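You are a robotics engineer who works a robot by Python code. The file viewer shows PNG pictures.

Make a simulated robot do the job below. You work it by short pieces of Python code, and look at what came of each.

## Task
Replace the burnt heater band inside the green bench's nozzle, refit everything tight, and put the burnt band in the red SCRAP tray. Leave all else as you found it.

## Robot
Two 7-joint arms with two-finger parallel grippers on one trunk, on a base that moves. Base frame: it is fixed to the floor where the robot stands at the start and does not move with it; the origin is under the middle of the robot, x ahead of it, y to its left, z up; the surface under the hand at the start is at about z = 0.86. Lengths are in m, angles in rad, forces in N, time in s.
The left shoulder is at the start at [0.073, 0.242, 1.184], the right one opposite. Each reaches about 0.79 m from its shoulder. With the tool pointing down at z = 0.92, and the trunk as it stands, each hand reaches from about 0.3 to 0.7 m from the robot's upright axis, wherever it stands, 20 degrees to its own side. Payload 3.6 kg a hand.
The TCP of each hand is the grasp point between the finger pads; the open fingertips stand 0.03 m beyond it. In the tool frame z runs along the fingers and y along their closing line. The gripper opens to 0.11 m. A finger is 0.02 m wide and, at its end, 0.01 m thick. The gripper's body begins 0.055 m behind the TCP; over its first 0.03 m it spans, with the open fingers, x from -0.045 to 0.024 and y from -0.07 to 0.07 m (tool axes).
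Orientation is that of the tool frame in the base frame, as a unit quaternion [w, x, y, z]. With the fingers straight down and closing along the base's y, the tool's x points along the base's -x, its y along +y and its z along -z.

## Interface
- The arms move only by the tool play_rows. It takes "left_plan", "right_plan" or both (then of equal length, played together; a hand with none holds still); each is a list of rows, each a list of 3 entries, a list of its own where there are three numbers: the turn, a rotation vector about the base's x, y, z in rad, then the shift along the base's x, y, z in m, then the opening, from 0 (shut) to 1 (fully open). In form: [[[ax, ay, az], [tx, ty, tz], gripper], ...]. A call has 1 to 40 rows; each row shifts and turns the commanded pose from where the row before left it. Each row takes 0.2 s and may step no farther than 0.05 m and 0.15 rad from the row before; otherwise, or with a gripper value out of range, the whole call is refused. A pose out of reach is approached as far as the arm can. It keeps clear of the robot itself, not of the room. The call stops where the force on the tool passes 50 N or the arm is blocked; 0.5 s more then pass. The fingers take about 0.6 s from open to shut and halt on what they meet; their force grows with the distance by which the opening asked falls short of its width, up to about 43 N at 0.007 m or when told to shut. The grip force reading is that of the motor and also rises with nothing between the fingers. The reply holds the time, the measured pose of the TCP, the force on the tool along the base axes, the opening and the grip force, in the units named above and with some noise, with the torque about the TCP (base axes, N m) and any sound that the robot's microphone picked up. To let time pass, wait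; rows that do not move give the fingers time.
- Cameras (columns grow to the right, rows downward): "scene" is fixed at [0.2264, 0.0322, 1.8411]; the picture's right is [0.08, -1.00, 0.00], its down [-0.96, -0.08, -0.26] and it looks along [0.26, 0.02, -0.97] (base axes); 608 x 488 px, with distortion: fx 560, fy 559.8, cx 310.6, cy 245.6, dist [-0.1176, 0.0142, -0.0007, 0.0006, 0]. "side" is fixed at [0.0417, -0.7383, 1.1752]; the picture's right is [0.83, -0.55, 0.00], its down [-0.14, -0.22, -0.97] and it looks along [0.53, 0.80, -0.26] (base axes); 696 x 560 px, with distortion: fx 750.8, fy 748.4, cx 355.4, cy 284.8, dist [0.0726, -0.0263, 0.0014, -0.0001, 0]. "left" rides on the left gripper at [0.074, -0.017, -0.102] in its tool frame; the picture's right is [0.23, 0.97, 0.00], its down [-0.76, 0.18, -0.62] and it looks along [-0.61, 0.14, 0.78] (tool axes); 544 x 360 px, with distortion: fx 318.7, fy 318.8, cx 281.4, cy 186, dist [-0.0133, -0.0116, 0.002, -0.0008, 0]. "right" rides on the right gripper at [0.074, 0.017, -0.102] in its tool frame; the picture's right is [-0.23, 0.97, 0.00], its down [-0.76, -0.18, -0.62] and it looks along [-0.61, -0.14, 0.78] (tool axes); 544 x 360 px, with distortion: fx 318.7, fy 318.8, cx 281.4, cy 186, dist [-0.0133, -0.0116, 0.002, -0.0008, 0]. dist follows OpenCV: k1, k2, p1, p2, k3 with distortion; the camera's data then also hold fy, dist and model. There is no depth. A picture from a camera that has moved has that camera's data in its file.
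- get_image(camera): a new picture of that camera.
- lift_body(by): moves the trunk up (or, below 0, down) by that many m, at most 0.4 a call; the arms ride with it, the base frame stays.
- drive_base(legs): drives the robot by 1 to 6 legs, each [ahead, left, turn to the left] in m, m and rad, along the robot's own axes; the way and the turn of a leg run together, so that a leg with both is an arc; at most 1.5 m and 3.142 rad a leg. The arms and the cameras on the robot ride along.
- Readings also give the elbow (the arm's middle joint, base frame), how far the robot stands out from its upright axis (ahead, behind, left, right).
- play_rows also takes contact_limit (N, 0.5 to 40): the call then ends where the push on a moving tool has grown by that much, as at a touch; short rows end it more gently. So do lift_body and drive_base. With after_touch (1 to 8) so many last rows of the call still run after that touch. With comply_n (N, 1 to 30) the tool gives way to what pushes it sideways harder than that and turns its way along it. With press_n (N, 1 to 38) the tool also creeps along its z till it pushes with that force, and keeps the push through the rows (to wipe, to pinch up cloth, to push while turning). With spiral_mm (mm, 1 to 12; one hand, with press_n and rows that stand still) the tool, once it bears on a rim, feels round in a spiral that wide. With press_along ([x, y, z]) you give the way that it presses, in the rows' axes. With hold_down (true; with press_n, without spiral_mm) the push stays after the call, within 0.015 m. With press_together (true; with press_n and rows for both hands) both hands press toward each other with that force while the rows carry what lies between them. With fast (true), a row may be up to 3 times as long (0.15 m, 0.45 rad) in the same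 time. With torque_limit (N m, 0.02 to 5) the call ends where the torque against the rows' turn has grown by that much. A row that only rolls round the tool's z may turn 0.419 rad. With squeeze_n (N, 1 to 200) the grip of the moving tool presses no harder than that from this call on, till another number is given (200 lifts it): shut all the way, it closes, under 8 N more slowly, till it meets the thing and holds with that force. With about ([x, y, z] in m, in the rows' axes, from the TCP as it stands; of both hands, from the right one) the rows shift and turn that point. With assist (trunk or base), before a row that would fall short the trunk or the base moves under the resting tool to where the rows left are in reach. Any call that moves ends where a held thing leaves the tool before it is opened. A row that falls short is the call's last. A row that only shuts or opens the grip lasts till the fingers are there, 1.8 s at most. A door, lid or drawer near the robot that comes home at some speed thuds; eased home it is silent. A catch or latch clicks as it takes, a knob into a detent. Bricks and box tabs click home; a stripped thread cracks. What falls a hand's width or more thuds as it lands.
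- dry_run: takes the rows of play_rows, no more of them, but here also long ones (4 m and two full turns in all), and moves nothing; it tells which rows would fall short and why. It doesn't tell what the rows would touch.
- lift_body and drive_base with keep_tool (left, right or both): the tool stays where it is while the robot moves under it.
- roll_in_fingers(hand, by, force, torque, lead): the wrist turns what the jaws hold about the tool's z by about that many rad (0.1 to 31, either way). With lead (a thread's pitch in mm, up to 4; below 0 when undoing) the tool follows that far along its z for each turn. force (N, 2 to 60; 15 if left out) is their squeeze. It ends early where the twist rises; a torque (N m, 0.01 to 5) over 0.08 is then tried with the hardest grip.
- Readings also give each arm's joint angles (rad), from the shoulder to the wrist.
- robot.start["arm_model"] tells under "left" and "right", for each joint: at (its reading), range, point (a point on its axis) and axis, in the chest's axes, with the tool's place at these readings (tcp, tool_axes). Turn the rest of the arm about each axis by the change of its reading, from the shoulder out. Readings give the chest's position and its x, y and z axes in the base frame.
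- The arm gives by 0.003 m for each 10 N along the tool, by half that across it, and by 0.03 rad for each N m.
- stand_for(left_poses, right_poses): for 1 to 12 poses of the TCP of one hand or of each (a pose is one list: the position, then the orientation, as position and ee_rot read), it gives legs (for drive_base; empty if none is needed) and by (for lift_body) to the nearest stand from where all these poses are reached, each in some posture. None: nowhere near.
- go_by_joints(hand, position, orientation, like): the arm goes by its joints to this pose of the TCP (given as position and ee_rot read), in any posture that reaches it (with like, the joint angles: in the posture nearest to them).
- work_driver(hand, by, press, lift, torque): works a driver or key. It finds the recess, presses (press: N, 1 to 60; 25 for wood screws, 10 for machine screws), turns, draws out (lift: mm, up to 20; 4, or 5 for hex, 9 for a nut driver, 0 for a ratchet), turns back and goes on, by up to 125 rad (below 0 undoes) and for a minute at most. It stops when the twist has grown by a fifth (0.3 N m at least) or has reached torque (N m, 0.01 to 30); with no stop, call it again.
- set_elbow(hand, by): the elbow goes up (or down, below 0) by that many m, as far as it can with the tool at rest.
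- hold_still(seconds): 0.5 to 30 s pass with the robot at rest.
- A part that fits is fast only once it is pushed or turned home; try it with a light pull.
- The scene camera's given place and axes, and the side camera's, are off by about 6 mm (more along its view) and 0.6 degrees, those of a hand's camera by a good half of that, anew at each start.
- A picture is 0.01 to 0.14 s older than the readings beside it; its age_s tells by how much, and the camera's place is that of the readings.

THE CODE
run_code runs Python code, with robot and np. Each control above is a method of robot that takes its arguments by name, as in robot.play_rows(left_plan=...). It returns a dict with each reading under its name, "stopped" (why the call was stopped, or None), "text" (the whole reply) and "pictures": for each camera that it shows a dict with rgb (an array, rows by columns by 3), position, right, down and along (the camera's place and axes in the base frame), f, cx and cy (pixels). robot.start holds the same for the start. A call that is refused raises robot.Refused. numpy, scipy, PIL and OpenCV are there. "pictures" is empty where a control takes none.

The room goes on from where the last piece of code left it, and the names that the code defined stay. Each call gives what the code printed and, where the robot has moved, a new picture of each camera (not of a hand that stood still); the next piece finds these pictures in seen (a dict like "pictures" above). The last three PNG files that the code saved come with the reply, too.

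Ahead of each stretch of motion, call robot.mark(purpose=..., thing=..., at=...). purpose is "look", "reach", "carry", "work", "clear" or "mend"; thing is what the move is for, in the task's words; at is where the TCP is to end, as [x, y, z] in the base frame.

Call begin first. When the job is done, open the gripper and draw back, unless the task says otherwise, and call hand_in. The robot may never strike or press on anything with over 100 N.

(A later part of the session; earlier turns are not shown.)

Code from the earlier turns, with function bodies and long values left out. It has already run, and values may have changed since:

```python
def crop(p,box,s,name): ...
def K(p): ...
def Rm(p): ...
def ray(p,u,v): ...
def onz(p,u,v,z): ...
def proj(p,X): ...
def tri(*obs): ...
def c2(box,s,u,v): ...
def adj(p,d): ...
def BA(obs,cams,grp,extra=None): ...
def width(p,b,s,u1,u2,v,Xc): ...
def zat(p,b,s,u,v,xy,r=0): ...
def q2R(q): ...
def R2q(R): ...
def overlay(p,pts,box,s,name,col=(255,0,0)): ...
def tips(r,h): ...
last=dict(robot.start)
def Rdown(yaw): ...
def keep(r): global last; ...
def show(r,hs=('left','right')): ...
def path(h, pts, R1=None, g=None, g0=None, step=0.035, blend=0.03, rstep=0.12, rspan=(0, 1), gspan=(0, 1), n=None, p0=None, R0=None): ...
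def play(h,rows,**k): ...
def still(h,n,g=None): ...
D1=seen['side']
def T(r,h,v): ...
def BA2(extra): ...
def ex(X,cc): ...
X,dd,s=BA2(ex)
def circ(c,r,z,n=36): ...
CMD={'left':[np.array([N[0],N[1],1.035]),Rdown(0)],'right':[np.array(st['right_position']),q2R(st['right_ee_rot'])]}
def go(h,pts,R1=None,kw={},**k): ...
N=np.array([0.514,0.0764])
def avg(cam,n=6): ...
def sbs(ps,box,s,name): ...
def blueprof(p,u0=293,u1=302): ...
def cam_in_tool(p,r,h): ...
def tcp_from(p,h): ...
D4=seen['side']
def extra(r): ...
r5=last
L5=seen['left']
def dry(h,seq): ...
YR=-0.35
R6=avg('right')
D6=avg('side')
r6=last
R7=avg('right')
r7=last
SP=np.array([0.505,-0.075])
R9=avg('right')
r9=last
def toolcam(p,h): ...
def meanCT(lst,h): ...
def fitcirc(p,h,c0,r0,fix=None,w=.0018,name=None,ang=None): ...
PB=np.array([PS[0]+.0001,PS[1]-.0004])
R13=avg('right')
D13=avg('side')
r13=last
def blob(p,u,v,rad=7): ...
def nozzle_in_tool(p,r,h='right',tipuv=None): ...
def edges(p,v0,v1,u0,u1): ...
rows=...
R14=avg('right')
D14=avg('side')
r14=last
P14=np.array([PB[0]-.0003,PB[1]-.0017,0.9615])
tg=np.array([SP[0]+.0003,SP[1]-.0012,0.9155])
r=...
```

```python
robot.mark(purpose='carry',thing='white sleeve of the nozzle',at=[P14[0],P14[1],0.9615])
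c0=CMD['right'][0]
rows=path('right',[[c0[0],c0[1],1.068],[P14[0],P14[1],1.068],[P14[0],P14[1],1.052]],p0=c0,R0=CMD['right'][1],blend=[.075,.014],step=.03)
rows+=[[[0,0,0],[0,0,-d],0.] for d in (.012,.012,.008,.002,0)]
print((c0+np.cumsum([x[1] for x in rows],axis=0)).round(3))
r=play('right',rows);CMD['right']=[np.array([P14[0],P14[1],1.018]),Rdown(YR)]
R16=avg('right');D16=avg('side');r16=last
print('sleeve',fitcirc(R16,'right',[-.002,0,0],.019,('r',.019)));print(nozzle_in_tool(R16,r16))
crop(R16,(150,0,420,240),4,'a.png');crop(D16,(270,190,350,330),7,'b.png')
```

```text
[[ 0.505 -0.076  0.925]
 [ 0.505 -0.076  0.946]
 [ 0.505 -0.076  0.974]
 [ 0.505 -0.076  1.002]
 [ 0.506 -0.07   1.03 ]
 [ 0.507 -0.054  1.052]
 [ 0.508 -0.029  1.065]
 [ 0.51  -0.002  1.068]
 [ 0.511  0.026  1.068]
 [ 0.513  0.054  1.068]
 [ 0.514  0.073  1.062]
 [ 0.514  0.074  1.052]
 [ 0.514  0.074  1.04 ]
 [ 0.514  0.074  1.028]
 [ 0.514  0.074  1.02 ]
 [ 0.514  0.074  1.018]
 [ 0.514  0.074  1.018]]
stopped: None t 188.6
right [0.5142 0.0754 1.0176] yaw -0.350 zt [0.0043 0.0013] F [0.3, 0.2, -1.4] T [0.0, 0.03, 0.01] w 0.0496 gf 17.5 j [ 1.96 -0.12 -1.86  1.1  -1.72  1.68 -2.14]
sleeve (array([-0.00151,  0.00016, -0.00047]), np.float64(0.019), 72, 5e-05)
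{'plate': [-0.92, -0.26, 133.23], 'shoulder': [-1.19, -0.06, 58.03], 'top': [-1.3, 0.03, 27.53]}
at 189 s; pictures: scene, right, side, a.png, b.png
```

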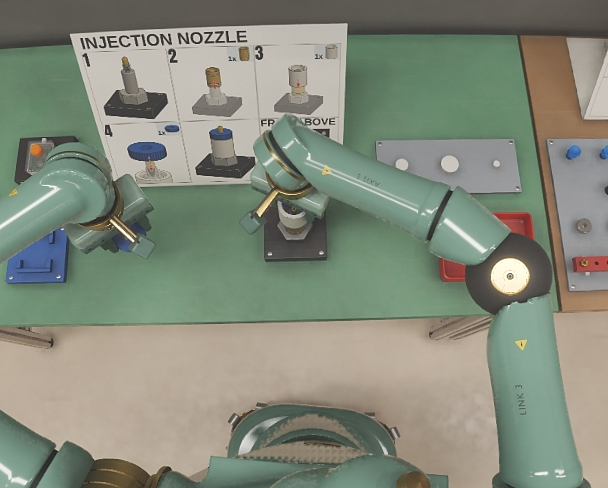

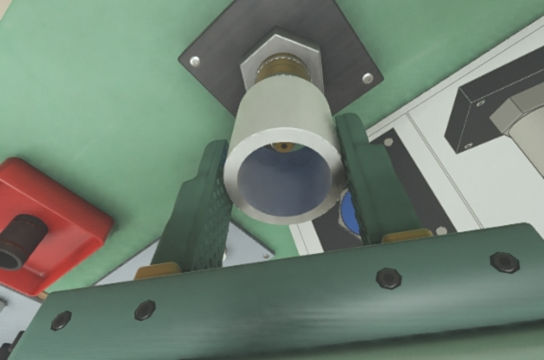

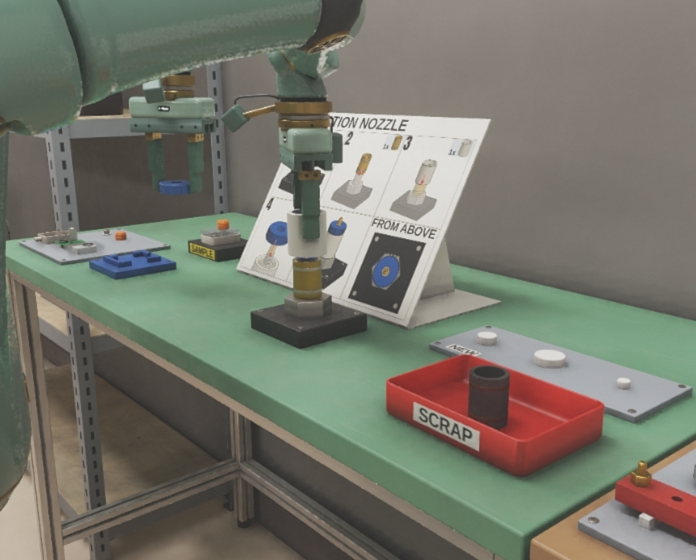

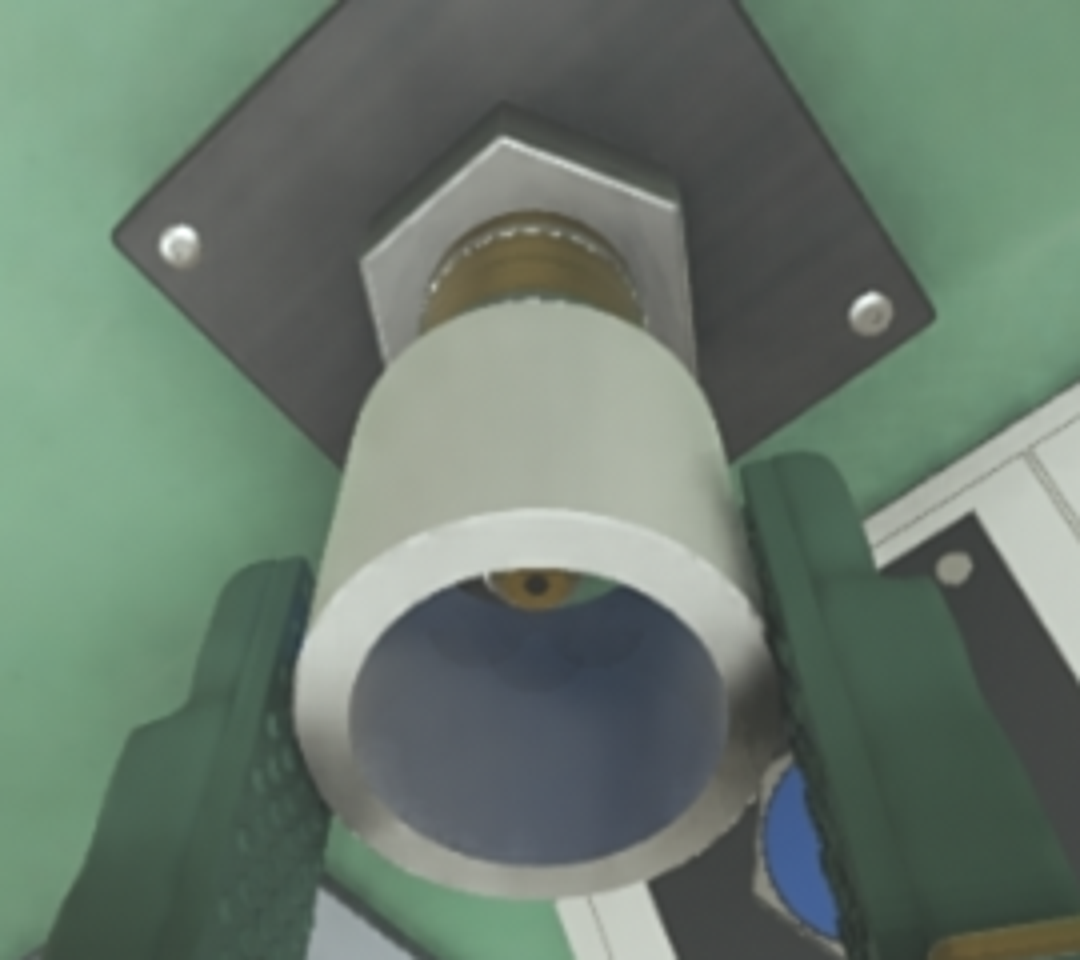

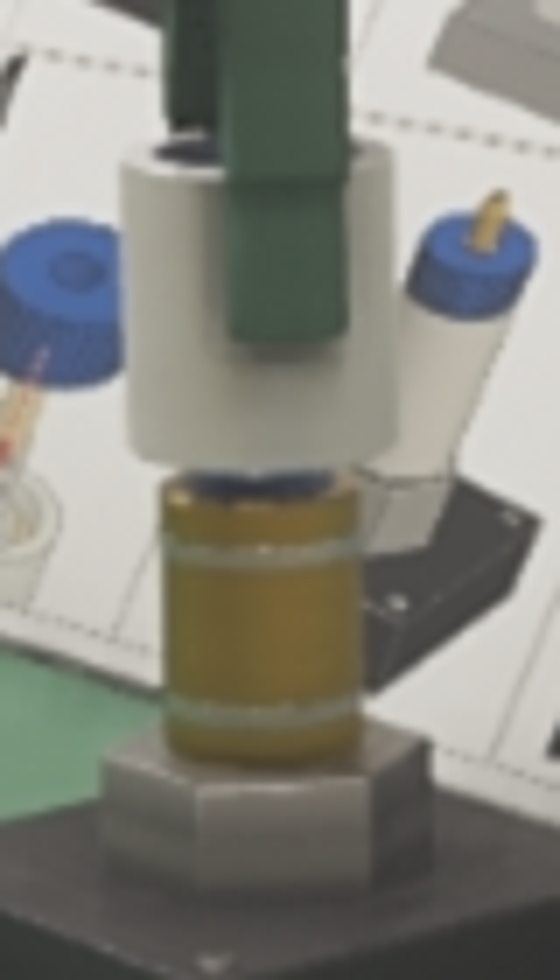

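```python
rows=[[[0,0,0],[0,0,-.003],0.]]*4+[[[0,0,0],[0,0,-.005],0.]]*8+[[[0,0,0],[0,0,-.002],0.]]*6
r=play('right',rows,contact_limit=6)
R17=avg('right');D17=avg('side');r17=last;print(nozzle_in_tool(R17,r17))
sbs([D6,D17],(270,220,350,330),8,'b.png')
```

```text
stopped: stopped in row 18 (right hand): the force on the tool changed by as much as was asked; the commanded pose now lies on the row's line, as far along as the tool got t 192.7
right [0.5124 0.077  0.9616] yaw -0.350 zt [0.0043 0.0013] F [-0.6, 0.7, -0.9] T [-0.03, -0.03, 0.01] w 0.0496 gf 17.8 j [ 1.86 -0.13 -1.9   1.1  -1.76  1.58 -2.09]
{'plate': [-1.53, -0.16, 75.74], 'shoulder': [-1.8, 0.04, 0.54], 'top': [-1.91, 0.12, -29.96]}
at 193 s; pictures: scene, right, side, b.png
```

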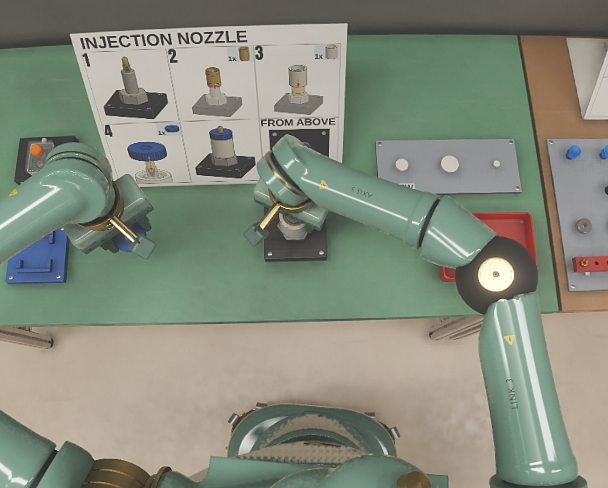

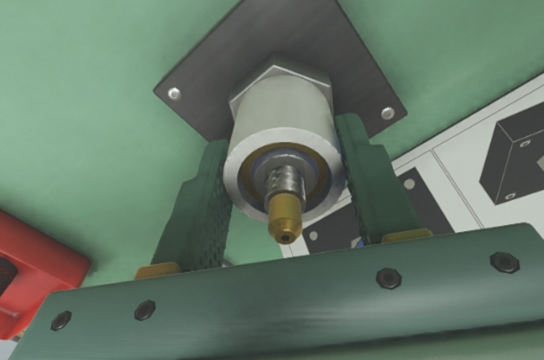

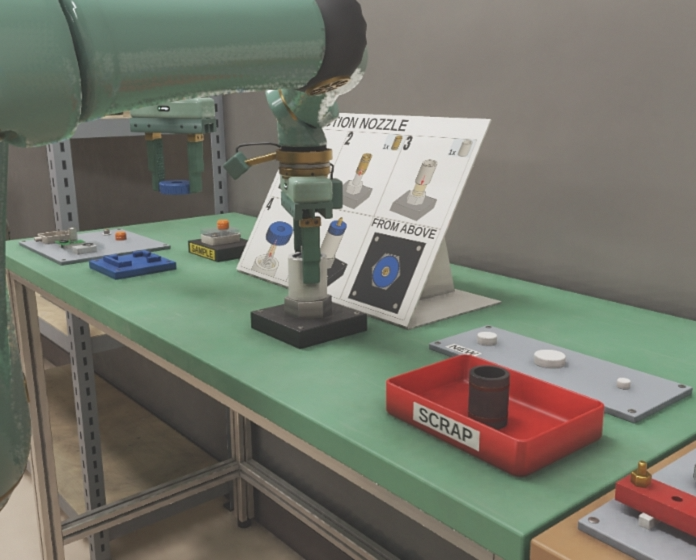

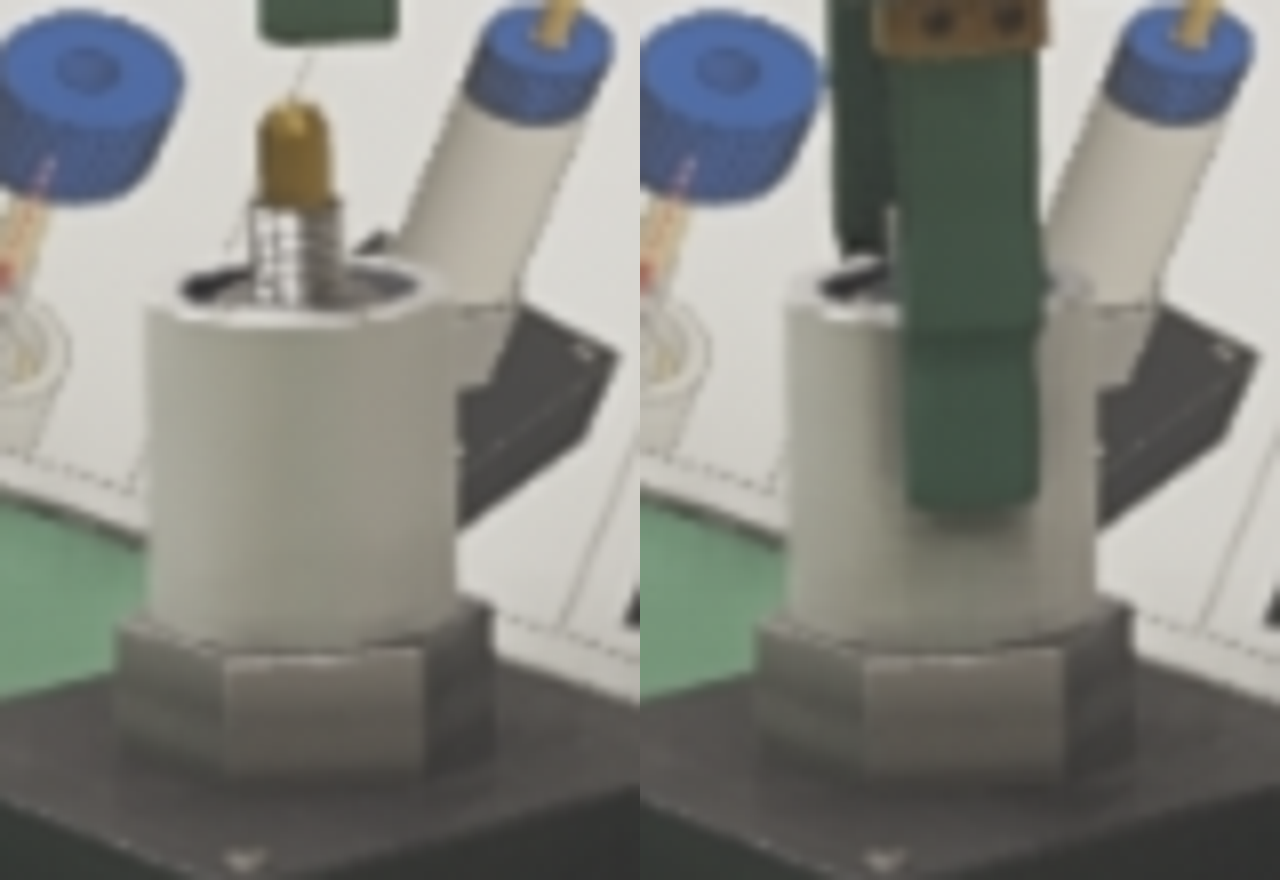

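```python
CMD['right']=[np.array([P14[0],P14[1],0.9612]),Rdown(YR)]
RP=[0.47,-0.22,1.09]
robot.mark(purpose='clear',thing='white sleeve of the nozzle',at=RP)
r=play('right',[[[0,0,0],[0,0,0],0.62]])
r=go('right',[[P14[0],P14[1],1.06],RP],g=1.0,gspan=(.3,1),blend=.025,step=.035)
YL=1.35
tg=np.array([0.5152,0.0772,1.028])
rows=path('left',[[tg[0],tg[1],1.05],tg],Rdown(YL),p0=CMD['left'][0],R0=CMD['left'][1],blend=.02,step=.03,rspan=(0,.85))+still('left',1)
t=robot.dry_run(left_plan=rows+[[[0,0,0],[0,0,-.035],0]])['text'];print(t)
if 'every row' in t and not r['stopped']:
    robot.mark(purpose='carry',thing='blue nut of the nozzle',at=tg.tolist())
    r=play('left',rows);CMD['left']=[tg,Rdown(YL)]
    L18=avg('left');D18=avg('side');r18=last;print(tcp_from(L18,'left'))
    sbs([L5,L18],(200,20,380,210),3.6,'a.png');crop(D18,(270,190,350,290),9,'b.png')
```

```text
stopped: None t 193.3
right [0.5134 0.0762 0.9618] yaw -0.350 zt [0.0043 0.0013] F [0.1, -0.4, -0.7] T [-0.02, 0.0, -0.02] w 0.0686 gf 0.1 j [ 1.86 -0.13 -1.9   1.1  -1.76  1.58 -2.09]
stopped: None t 196.6
right [ 0.4693 -0.2178  1.0901] yaw -0.354 zt [0.007  0.0049] F [-0.3, 0.4, 0.4] T [-0.03, 0.01, -0.04] w 0.1084 gf 0.0 j [ 2.27  0.78 -1.97  1.86 -1.75  1.77 -2.36]
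every row is in reach
stopped: None t 199.3
left [0.5143 0.0764 1.0286] yaw 1.361 zt [-0.0122  0.0056] F [-0.5, -0.5, -0.4] T [0.02, 0.01, 0.0] w 0.0478 gf 21.7 j [ 2.19  0.26 -2.13  1.53  2.5  -1.45  2.82]
(array([0.5127, 0.0755, 1.0286]), array([-0.0093,  0.0025, -0.9999]))
at 199 s; pictures: scene, right, left, side, a.png, b.png
```

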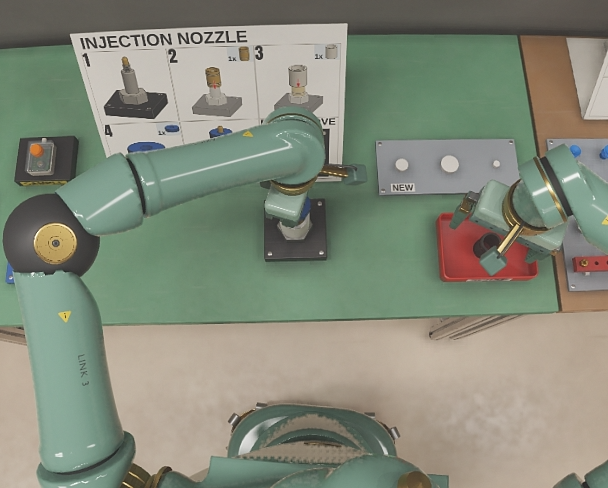

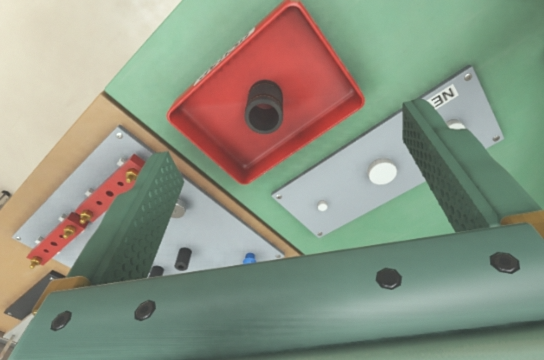

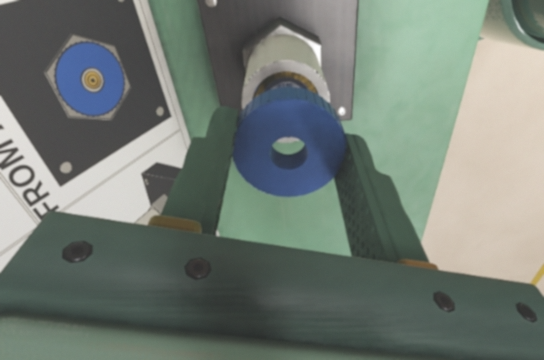

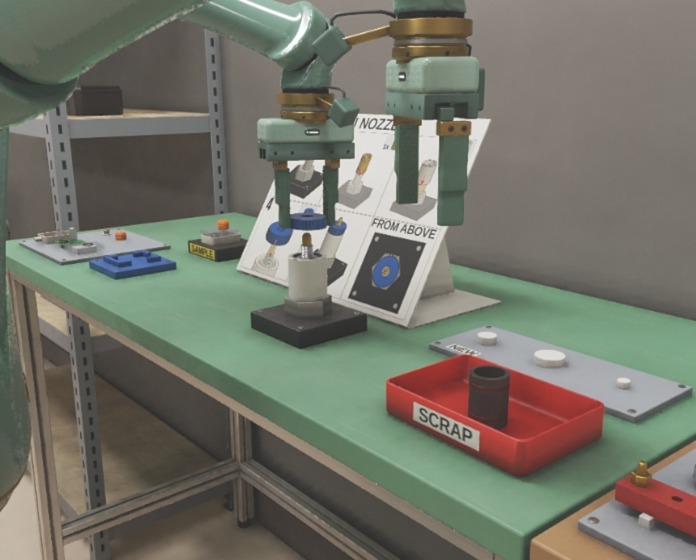

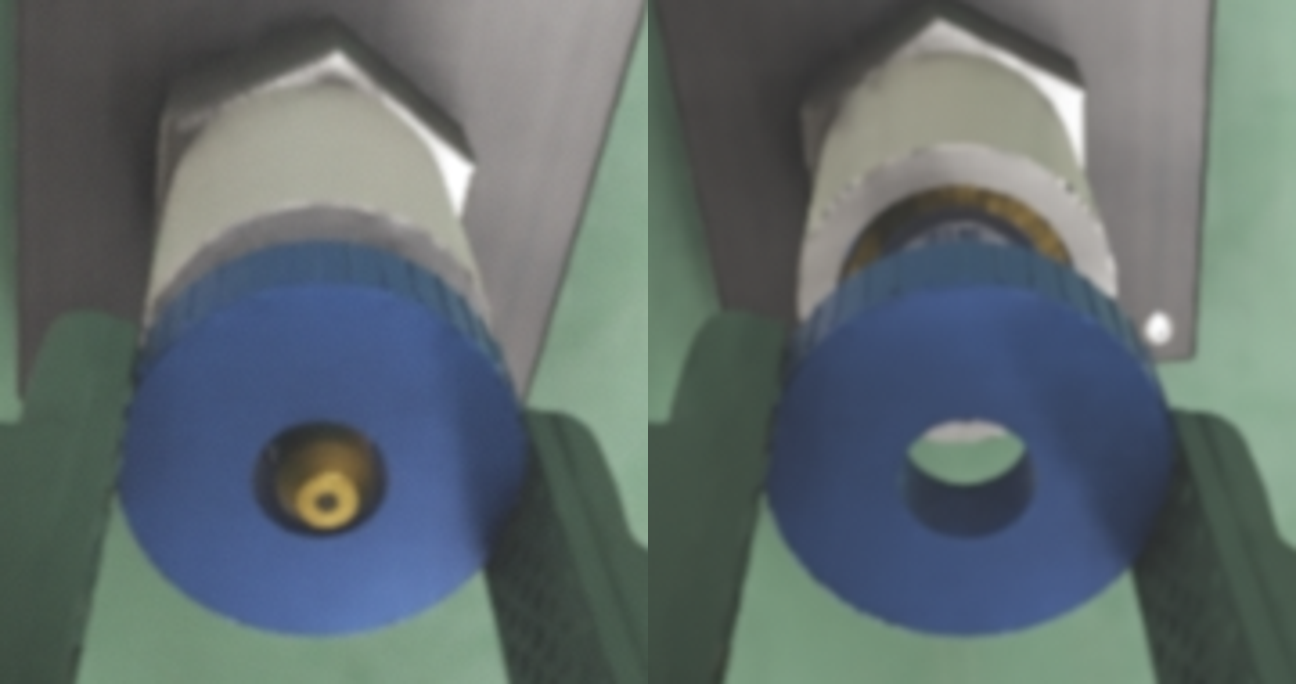

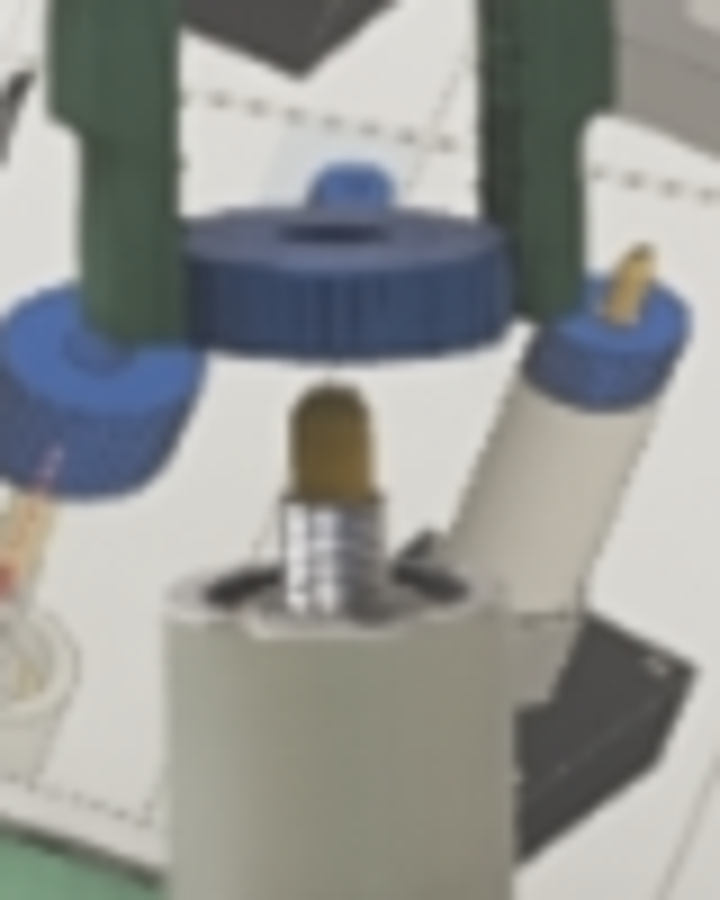

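```python
print('nut top outer',fitcirc(L18,'left',[0,0,.016],.025,('r',.025),name='a.png',ang=np.r_[np.linspace(-1,1,20),np.linspace(2.0,4.28,20)],w=.0012))
print('nut hole',fitcirc(L5,'left',[0,0,.016],.0078,('z',.0160),w=.0015))
q=toolcam(L18,'left');R=q2R(r18['left_ee_rot']);up=R.inv().apply([0,0,1])
pa=adj(L18,dd['L']);print({k:proj(pa,X[k])[0].round(1) for k in('pNR','pFL','pFR','pNL')})
def ontool(p,r,u,v,zworld,ztcp):
    q=toolcam(p,'left');up=q2R(r['left_ee_rot']).inv().apply([0,0,1]);o,d=ray(q,u,v);hh=zworld-ztcp;return o+d*(hh-o@up)/(d@up)
uv=blob(L18,342,111,6);print(uv)
Pt=ontool(L18,r18,*uv,.8858,1.0284)
c=Pt+R.inv().apply(np.r_[N,.8858]-X['pNL']);print('axis at plate',c*1000,'at tip',(c+up*(.9915-.8858))*1000,'at thread',(c+up*(.972-.8858))*1000)
print('sleeve inner',fitcirc(L18,'left',[0,0,.066],.019,('r',.019),name='b.png',ang=np.linspace(-1.05,1.05,30),w=.002))
print('L5 tip',ontool(L5,r5,*c2((190,20),6,605,835),.9915,1.0017)*1000)
```

```text
nut top outer (array([0.00099, 0.00063, 0.01505]), np.float64(0.025), 39, 9e-05)
nut hole (array([0.00012, 0.00068, 0.016  ]), np.float64(0.00836), 65, 5e-05)
{'pNR': array([344.6, -13.3]), 'pFL': array([233.4, 120.2]), 'pFR': array([210. ,  -0.7]), 'pNL': array([340.4, 110.9])}
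(np.float64(341.502628811777), np.float64(110.71538731160182))
axis at plate [  0.62469458  -0.36356084 142.58391221] at tip [ 0.31946582  1.02170814 36.89343078] at thread [ 0.37577576  0.76614764 56.39167475]
sleeve inner (array([ 7.400e-04, -2.000e-05,  6.452e-02]), np.float64(0.019), 30, 3e-05)
L5 tip [ 1.23037919  1.12149126 10.20634423]
at 199 s; pictures: a.png, b.png
```

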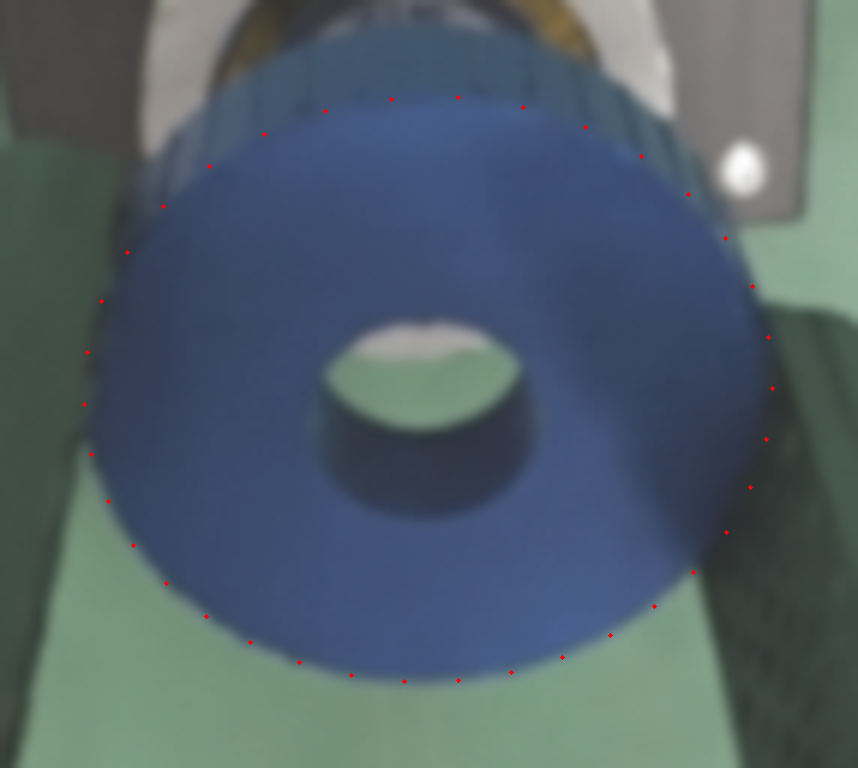

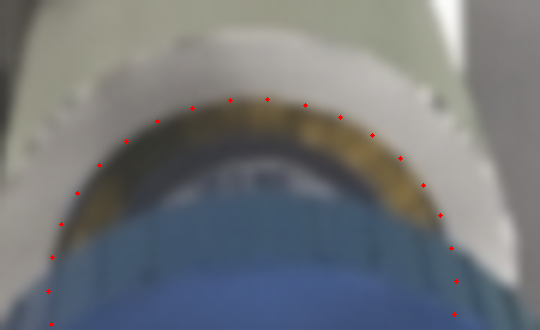

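```python
robot.mark(purpose='carry',thing='blue nut of the nozzle',at=[0.5148,0.0772,0.997])
rows=[[[0,0,0],[-.0003,.0002,-.004],0.]]+[[[0,0,0],[0,0,-.005],0.]]*4+[[[0,0,0],[0,0,-.002],0.]]*7
r=play('left',rows,contact_limit=5)
L19=avg('left');D19=avg('side');r19=last;print(tcp_from(L19,'left'))
sbs([D4,D19],(275,220,345,275),9,'b.png');crop(L19,(190,20,390,200),5,'a.png')
```

```text
stopped: stopped in row 11 (left hand): the force on the tool changed by as much as was asked; the commanded pose now lies on the row's line, as far along as the tool got t 202.0
left [0.5145 0.0775 0.9967] yaw 1.361 zt [-0.0094  0.0053] F [1.1, -0.2, -0.8] T [-0.02, -0.09, 0.0] w 0.0478 gf 21.1 j [ 2.14  0.26 -2.15  1.54  2.42 -1.38  2.82]
(array([0.5127, 0.076 , 0.9951]), array([-6.800e-03, -2.000e-04, -9.999e-01]))
at 202 s; pictures: scene, left, side, b.png, a.png
```

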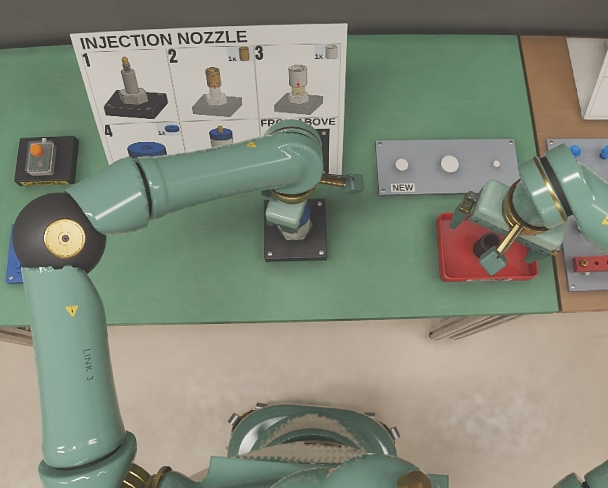

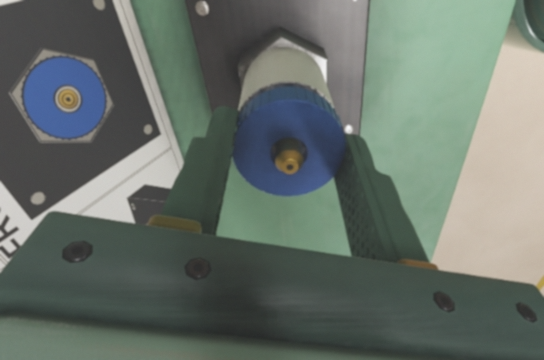

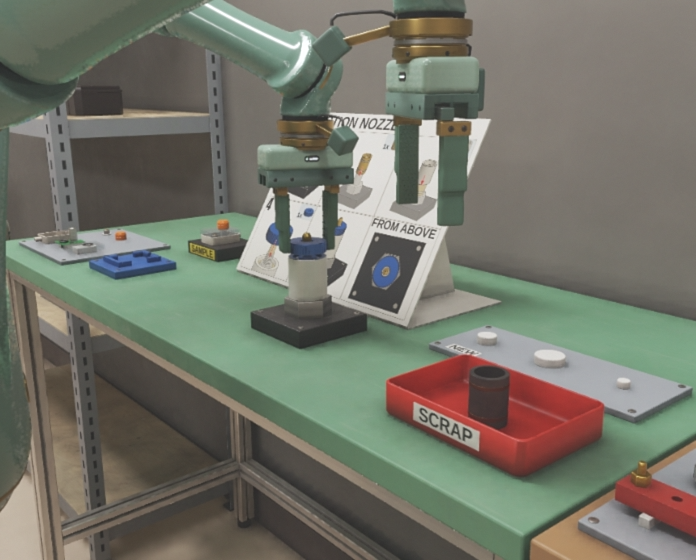

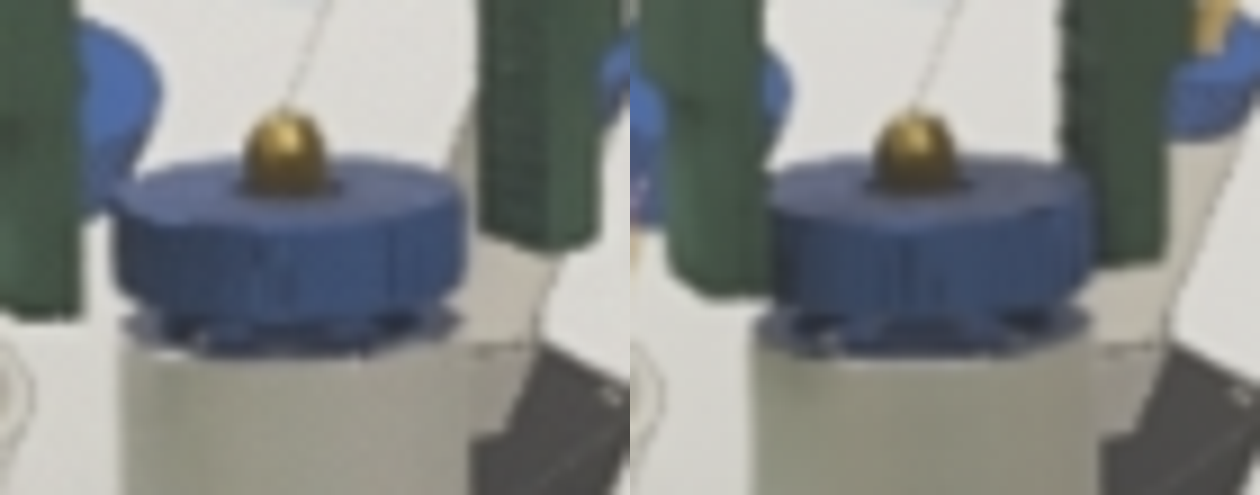

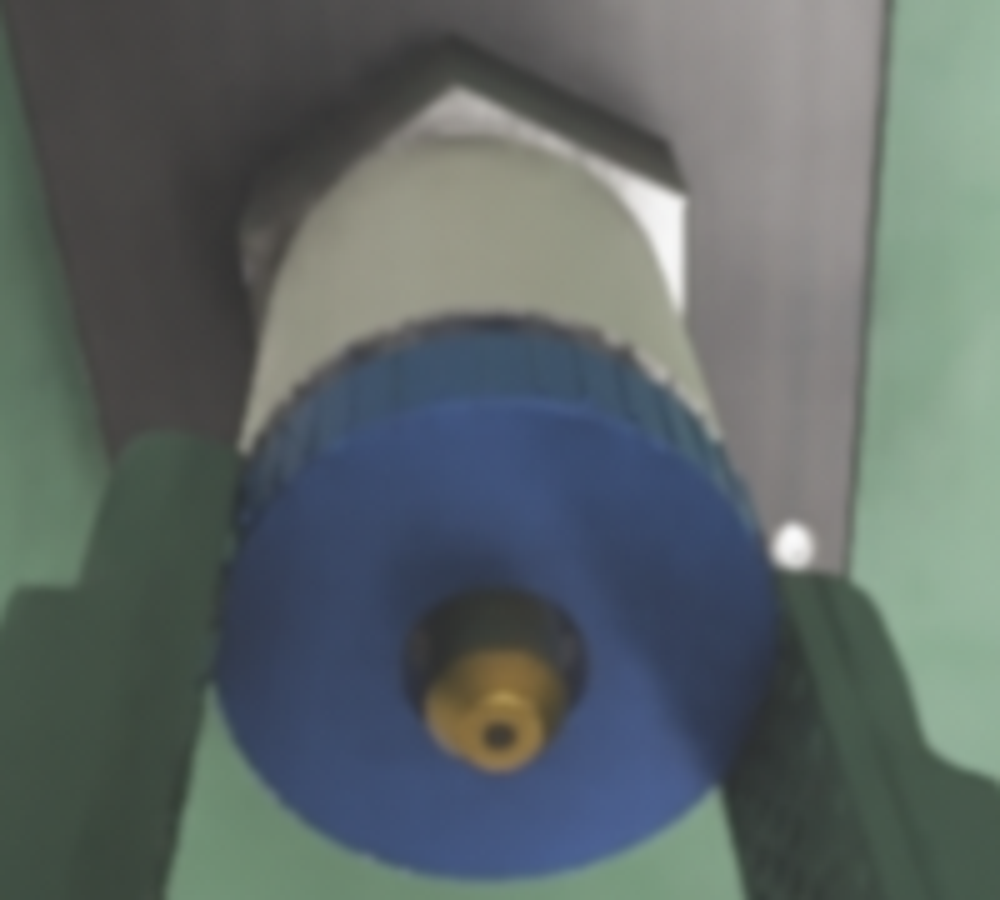

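```python
robot.mark(purpose='work',thing='blue nut of the nozzle',at=[0.5145,0.077,0.990])
rows=[[[0,0,-.1],[0,0,0],0.]]+[[[0,0,-.25],[0,0,0],0.]]*10+[[[0,0,-.1],[0,0,0],0.]]
print(robot.dry_run(left_plan=rows)['text'])
r=play('left',rows,press_n=5,torque_limit=0.4);print(r['text'][-250:])
L20=avg('left');D20=avg('side');r20=last
sbs([D19,D20],(275,220,345,275),9,'b.png');crop(L20,(190,20,390,200),5,'a.png')
```

```text
every row is in reach
stopped: None t 204.8
left [0.5123 0.0767 0.9966] yaw -1.333 zt [ 0.006  -0.0021] F [0.2, -2.6, 3.8] T [0.03, 0.0, 0.02] w 0.0478 gf 20.8 j [ 1.77  0.38 -1.61  1.56  2.2  -1.87  0.44]
l left (down, up): [-0.297, 0.466]
robot x, y, heading: [-0.0013, 0.0004, -0.003]
stands out: [0.573, 0.27, 0.394, 0.516]
chest position: [0.0543, -0.0008, 1.1828]
chest axes: [[0.9886, 0.0001, -0.1505], [0.0, 1.0, 0.0003], [0.1505, -0.0003, 0.9886]]
at 205 s; pictures: scene, left, side, b.png, a.png
```

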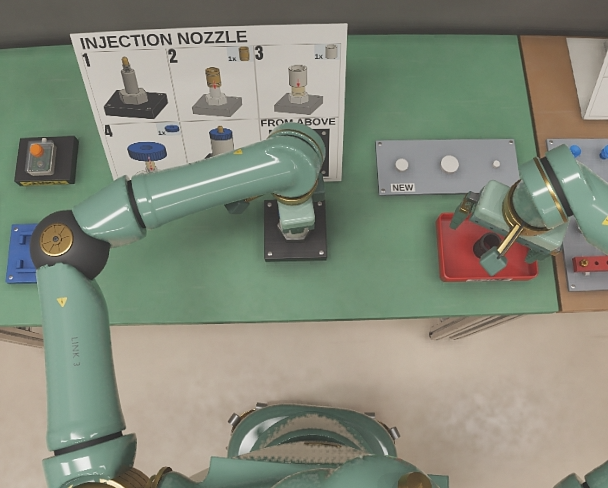

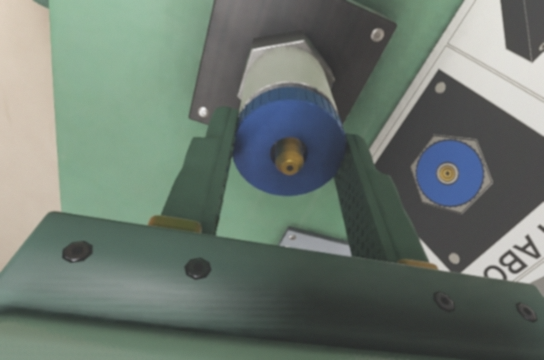

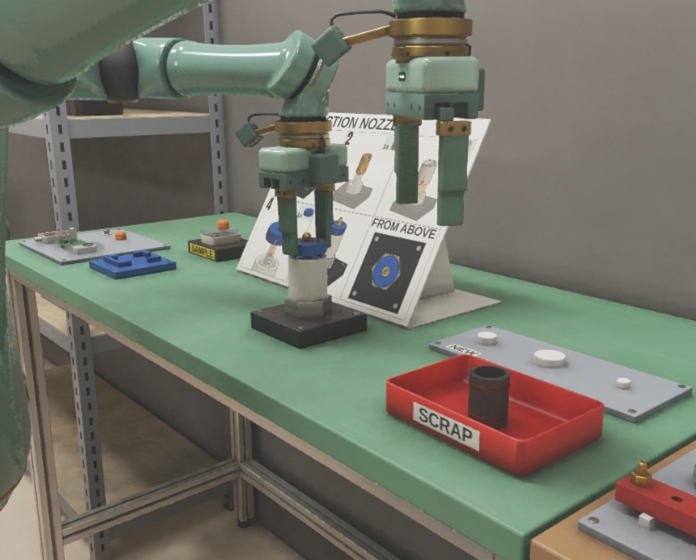

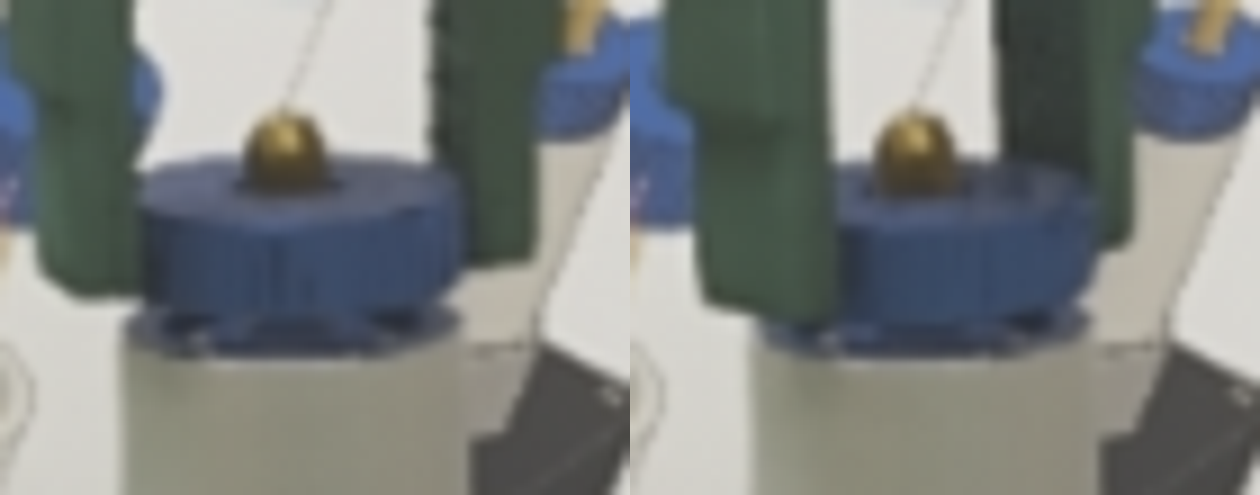

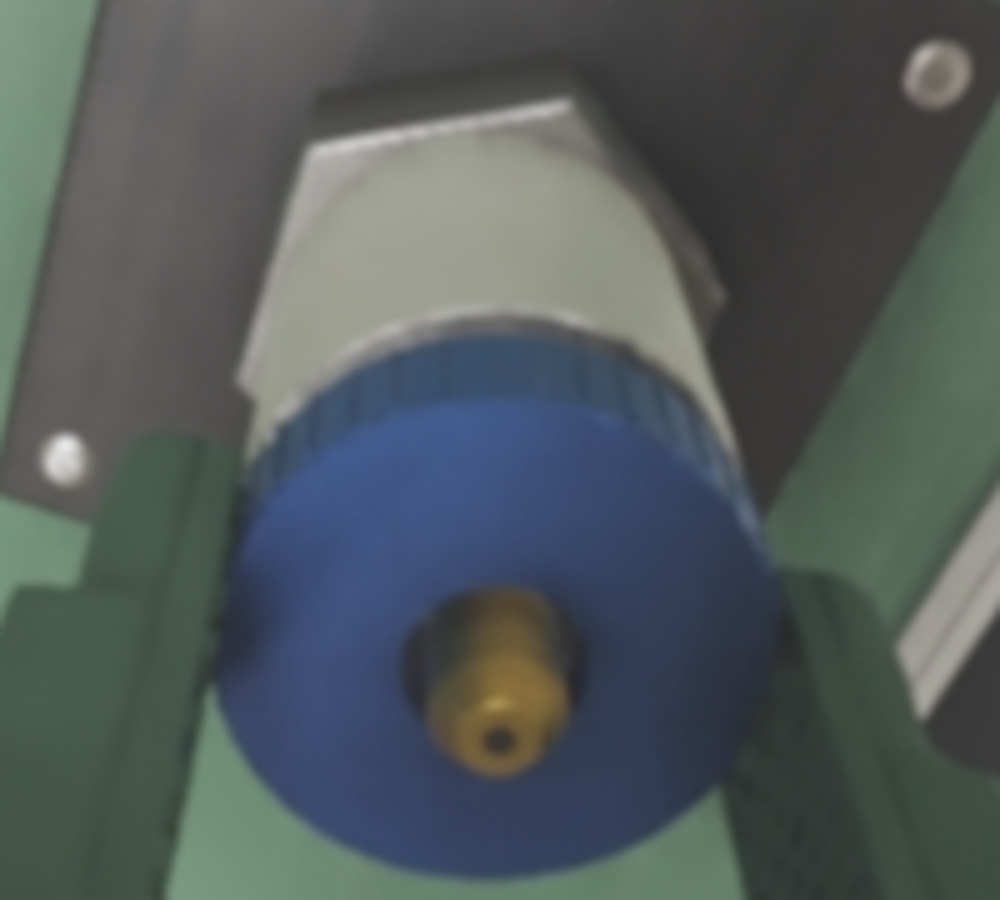

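```python
robot.mark(purpose='work',thing='blue nut of the nozzle',at=[0.514,0.0765,0.9935])
rows=[[[0,0,0],[0,0,0],.53]]+[[[0,0,.38],[0.0001,-.0001,.0005],.53]]*5
r=play('left',rows);print(tcp_from(robot.get_image(camera='left')['pictures']['left'],'left'))
```

```text
stopped: None t 206.7
left [0.5168 0.0773 0.996 ] yaw 0.570 zt [-0.0047  0.009 ] F [-0.1, 0.1, -0.1] T [0.0, 0.01, 0.01] w 0.0575 gf 0.0 j [ 2.02  0.32 -1.98  1.54  2.33 -1.54  2.14]
(array([0.5142, 0.0783, 0.995 ]), array([-0.0052,  0.0065, -0.9999]))
at 207 s; pictures: scene, left, side
```

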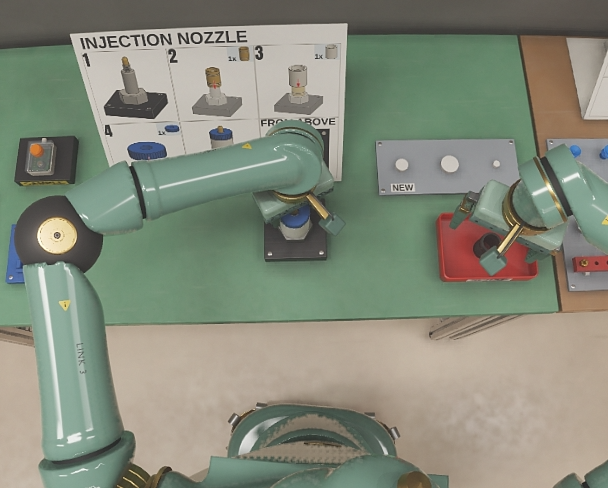

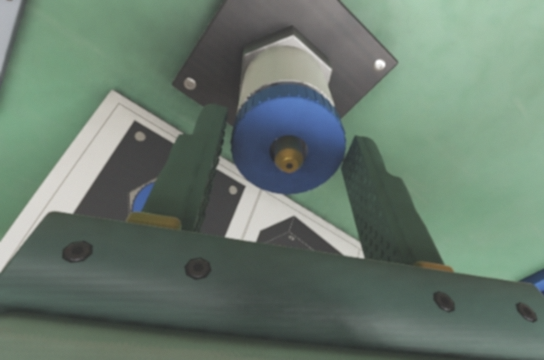

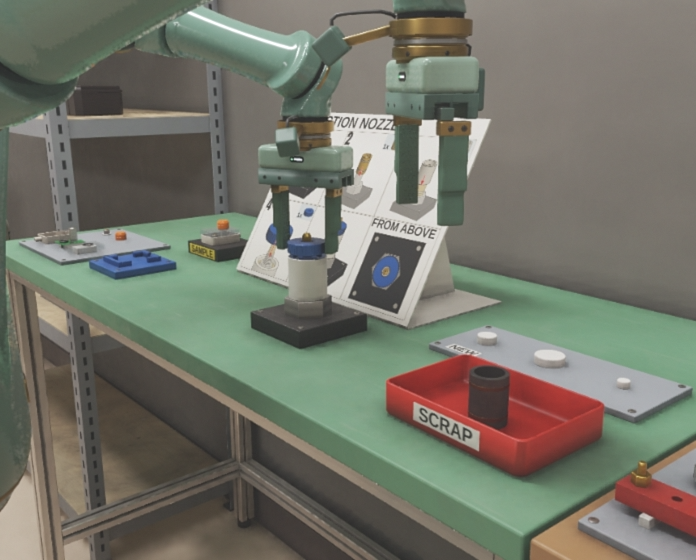

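```python
L21=avg('left');r21=last
c,rr,n,e=fitcirc(L21,'left',[0.001,0,.016],.025,('r',.025),name='a.png',ang=np.r_[np.linspace(-1.2,1.2,24),np.linspace(1.8,4.48,24)],w=.002)
print(c,n,e)
d=q2R(r21['left_ee_rot']).apply([c[0]-.0008,c[1]-.00063,0]);d[2]=0.0005;print(d)
if np.linalg.norm(d)<.003:
    r=play('left',[[[0,0,0],d.tolist(),.48]])
    r=keep(robot.roll_in_fingers(hand='left',by=28,force=20,torque=0.8,lead=1.1))
    extra(r);show(r,('left',));print(r['text'][-300:])
    L22=avg('left');D22=avg('side');r22=last
    sbs([D1,D22],(275,220,345,275),9,'b.png');crop(L22,(190,20,390,200),5,'c.png')
```

```text
[0.00104 0.00015 0.01664] 46 0.00013
[ 5.66924016e-05 -5.33629160e-04  5.00000000e-04]
stopped: None t 207.2
left [0.5151 0.0768 0.9961] yaw 0.561 zt [-0.0047  0.0091] F [0.1, -0.6, -0.3] T [0.01, 0.0, 0.01] w 0.053 gf 0.0 j [ 2.02  0.32 -1.98  1.54  2.33 -1.54  2.13]
{'stopped': None, 'time': 270.0, 'fingers rolled': 21.118, 'strokes': 7}
stopped: None t 270.0
left [0.5131 0.0773 0.9936] yaw 1.428 zt [0.0168 0.0172] F [0.3, -0.5, -0.6] T [0.03, 0.0, 0.01] w 0.0742 gf 0.2 j [ 1.46  0.33 -1.19  1.57  2.17 -2.36 -2.83]
1.2985]
trunk travel left (down, up): [-0.297, 0.466]
robot x, y, heading: [-0.0013, 0.0004, -0.003]
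stands out: [0.571, 0.27, 0.388, 0.516]
chest position: [0.0547, -0.0005, 1.1827]
chest axes: [[0.9886, 0.0, -0.1509], [0.0, 1.0, 0.0001], [0.1509, -0.0001, 0.9886]]
fingers rolled: 21.118
strokes: 7
at 270 s; pictures: scene, left, side, a.png, b.png, c.png
```

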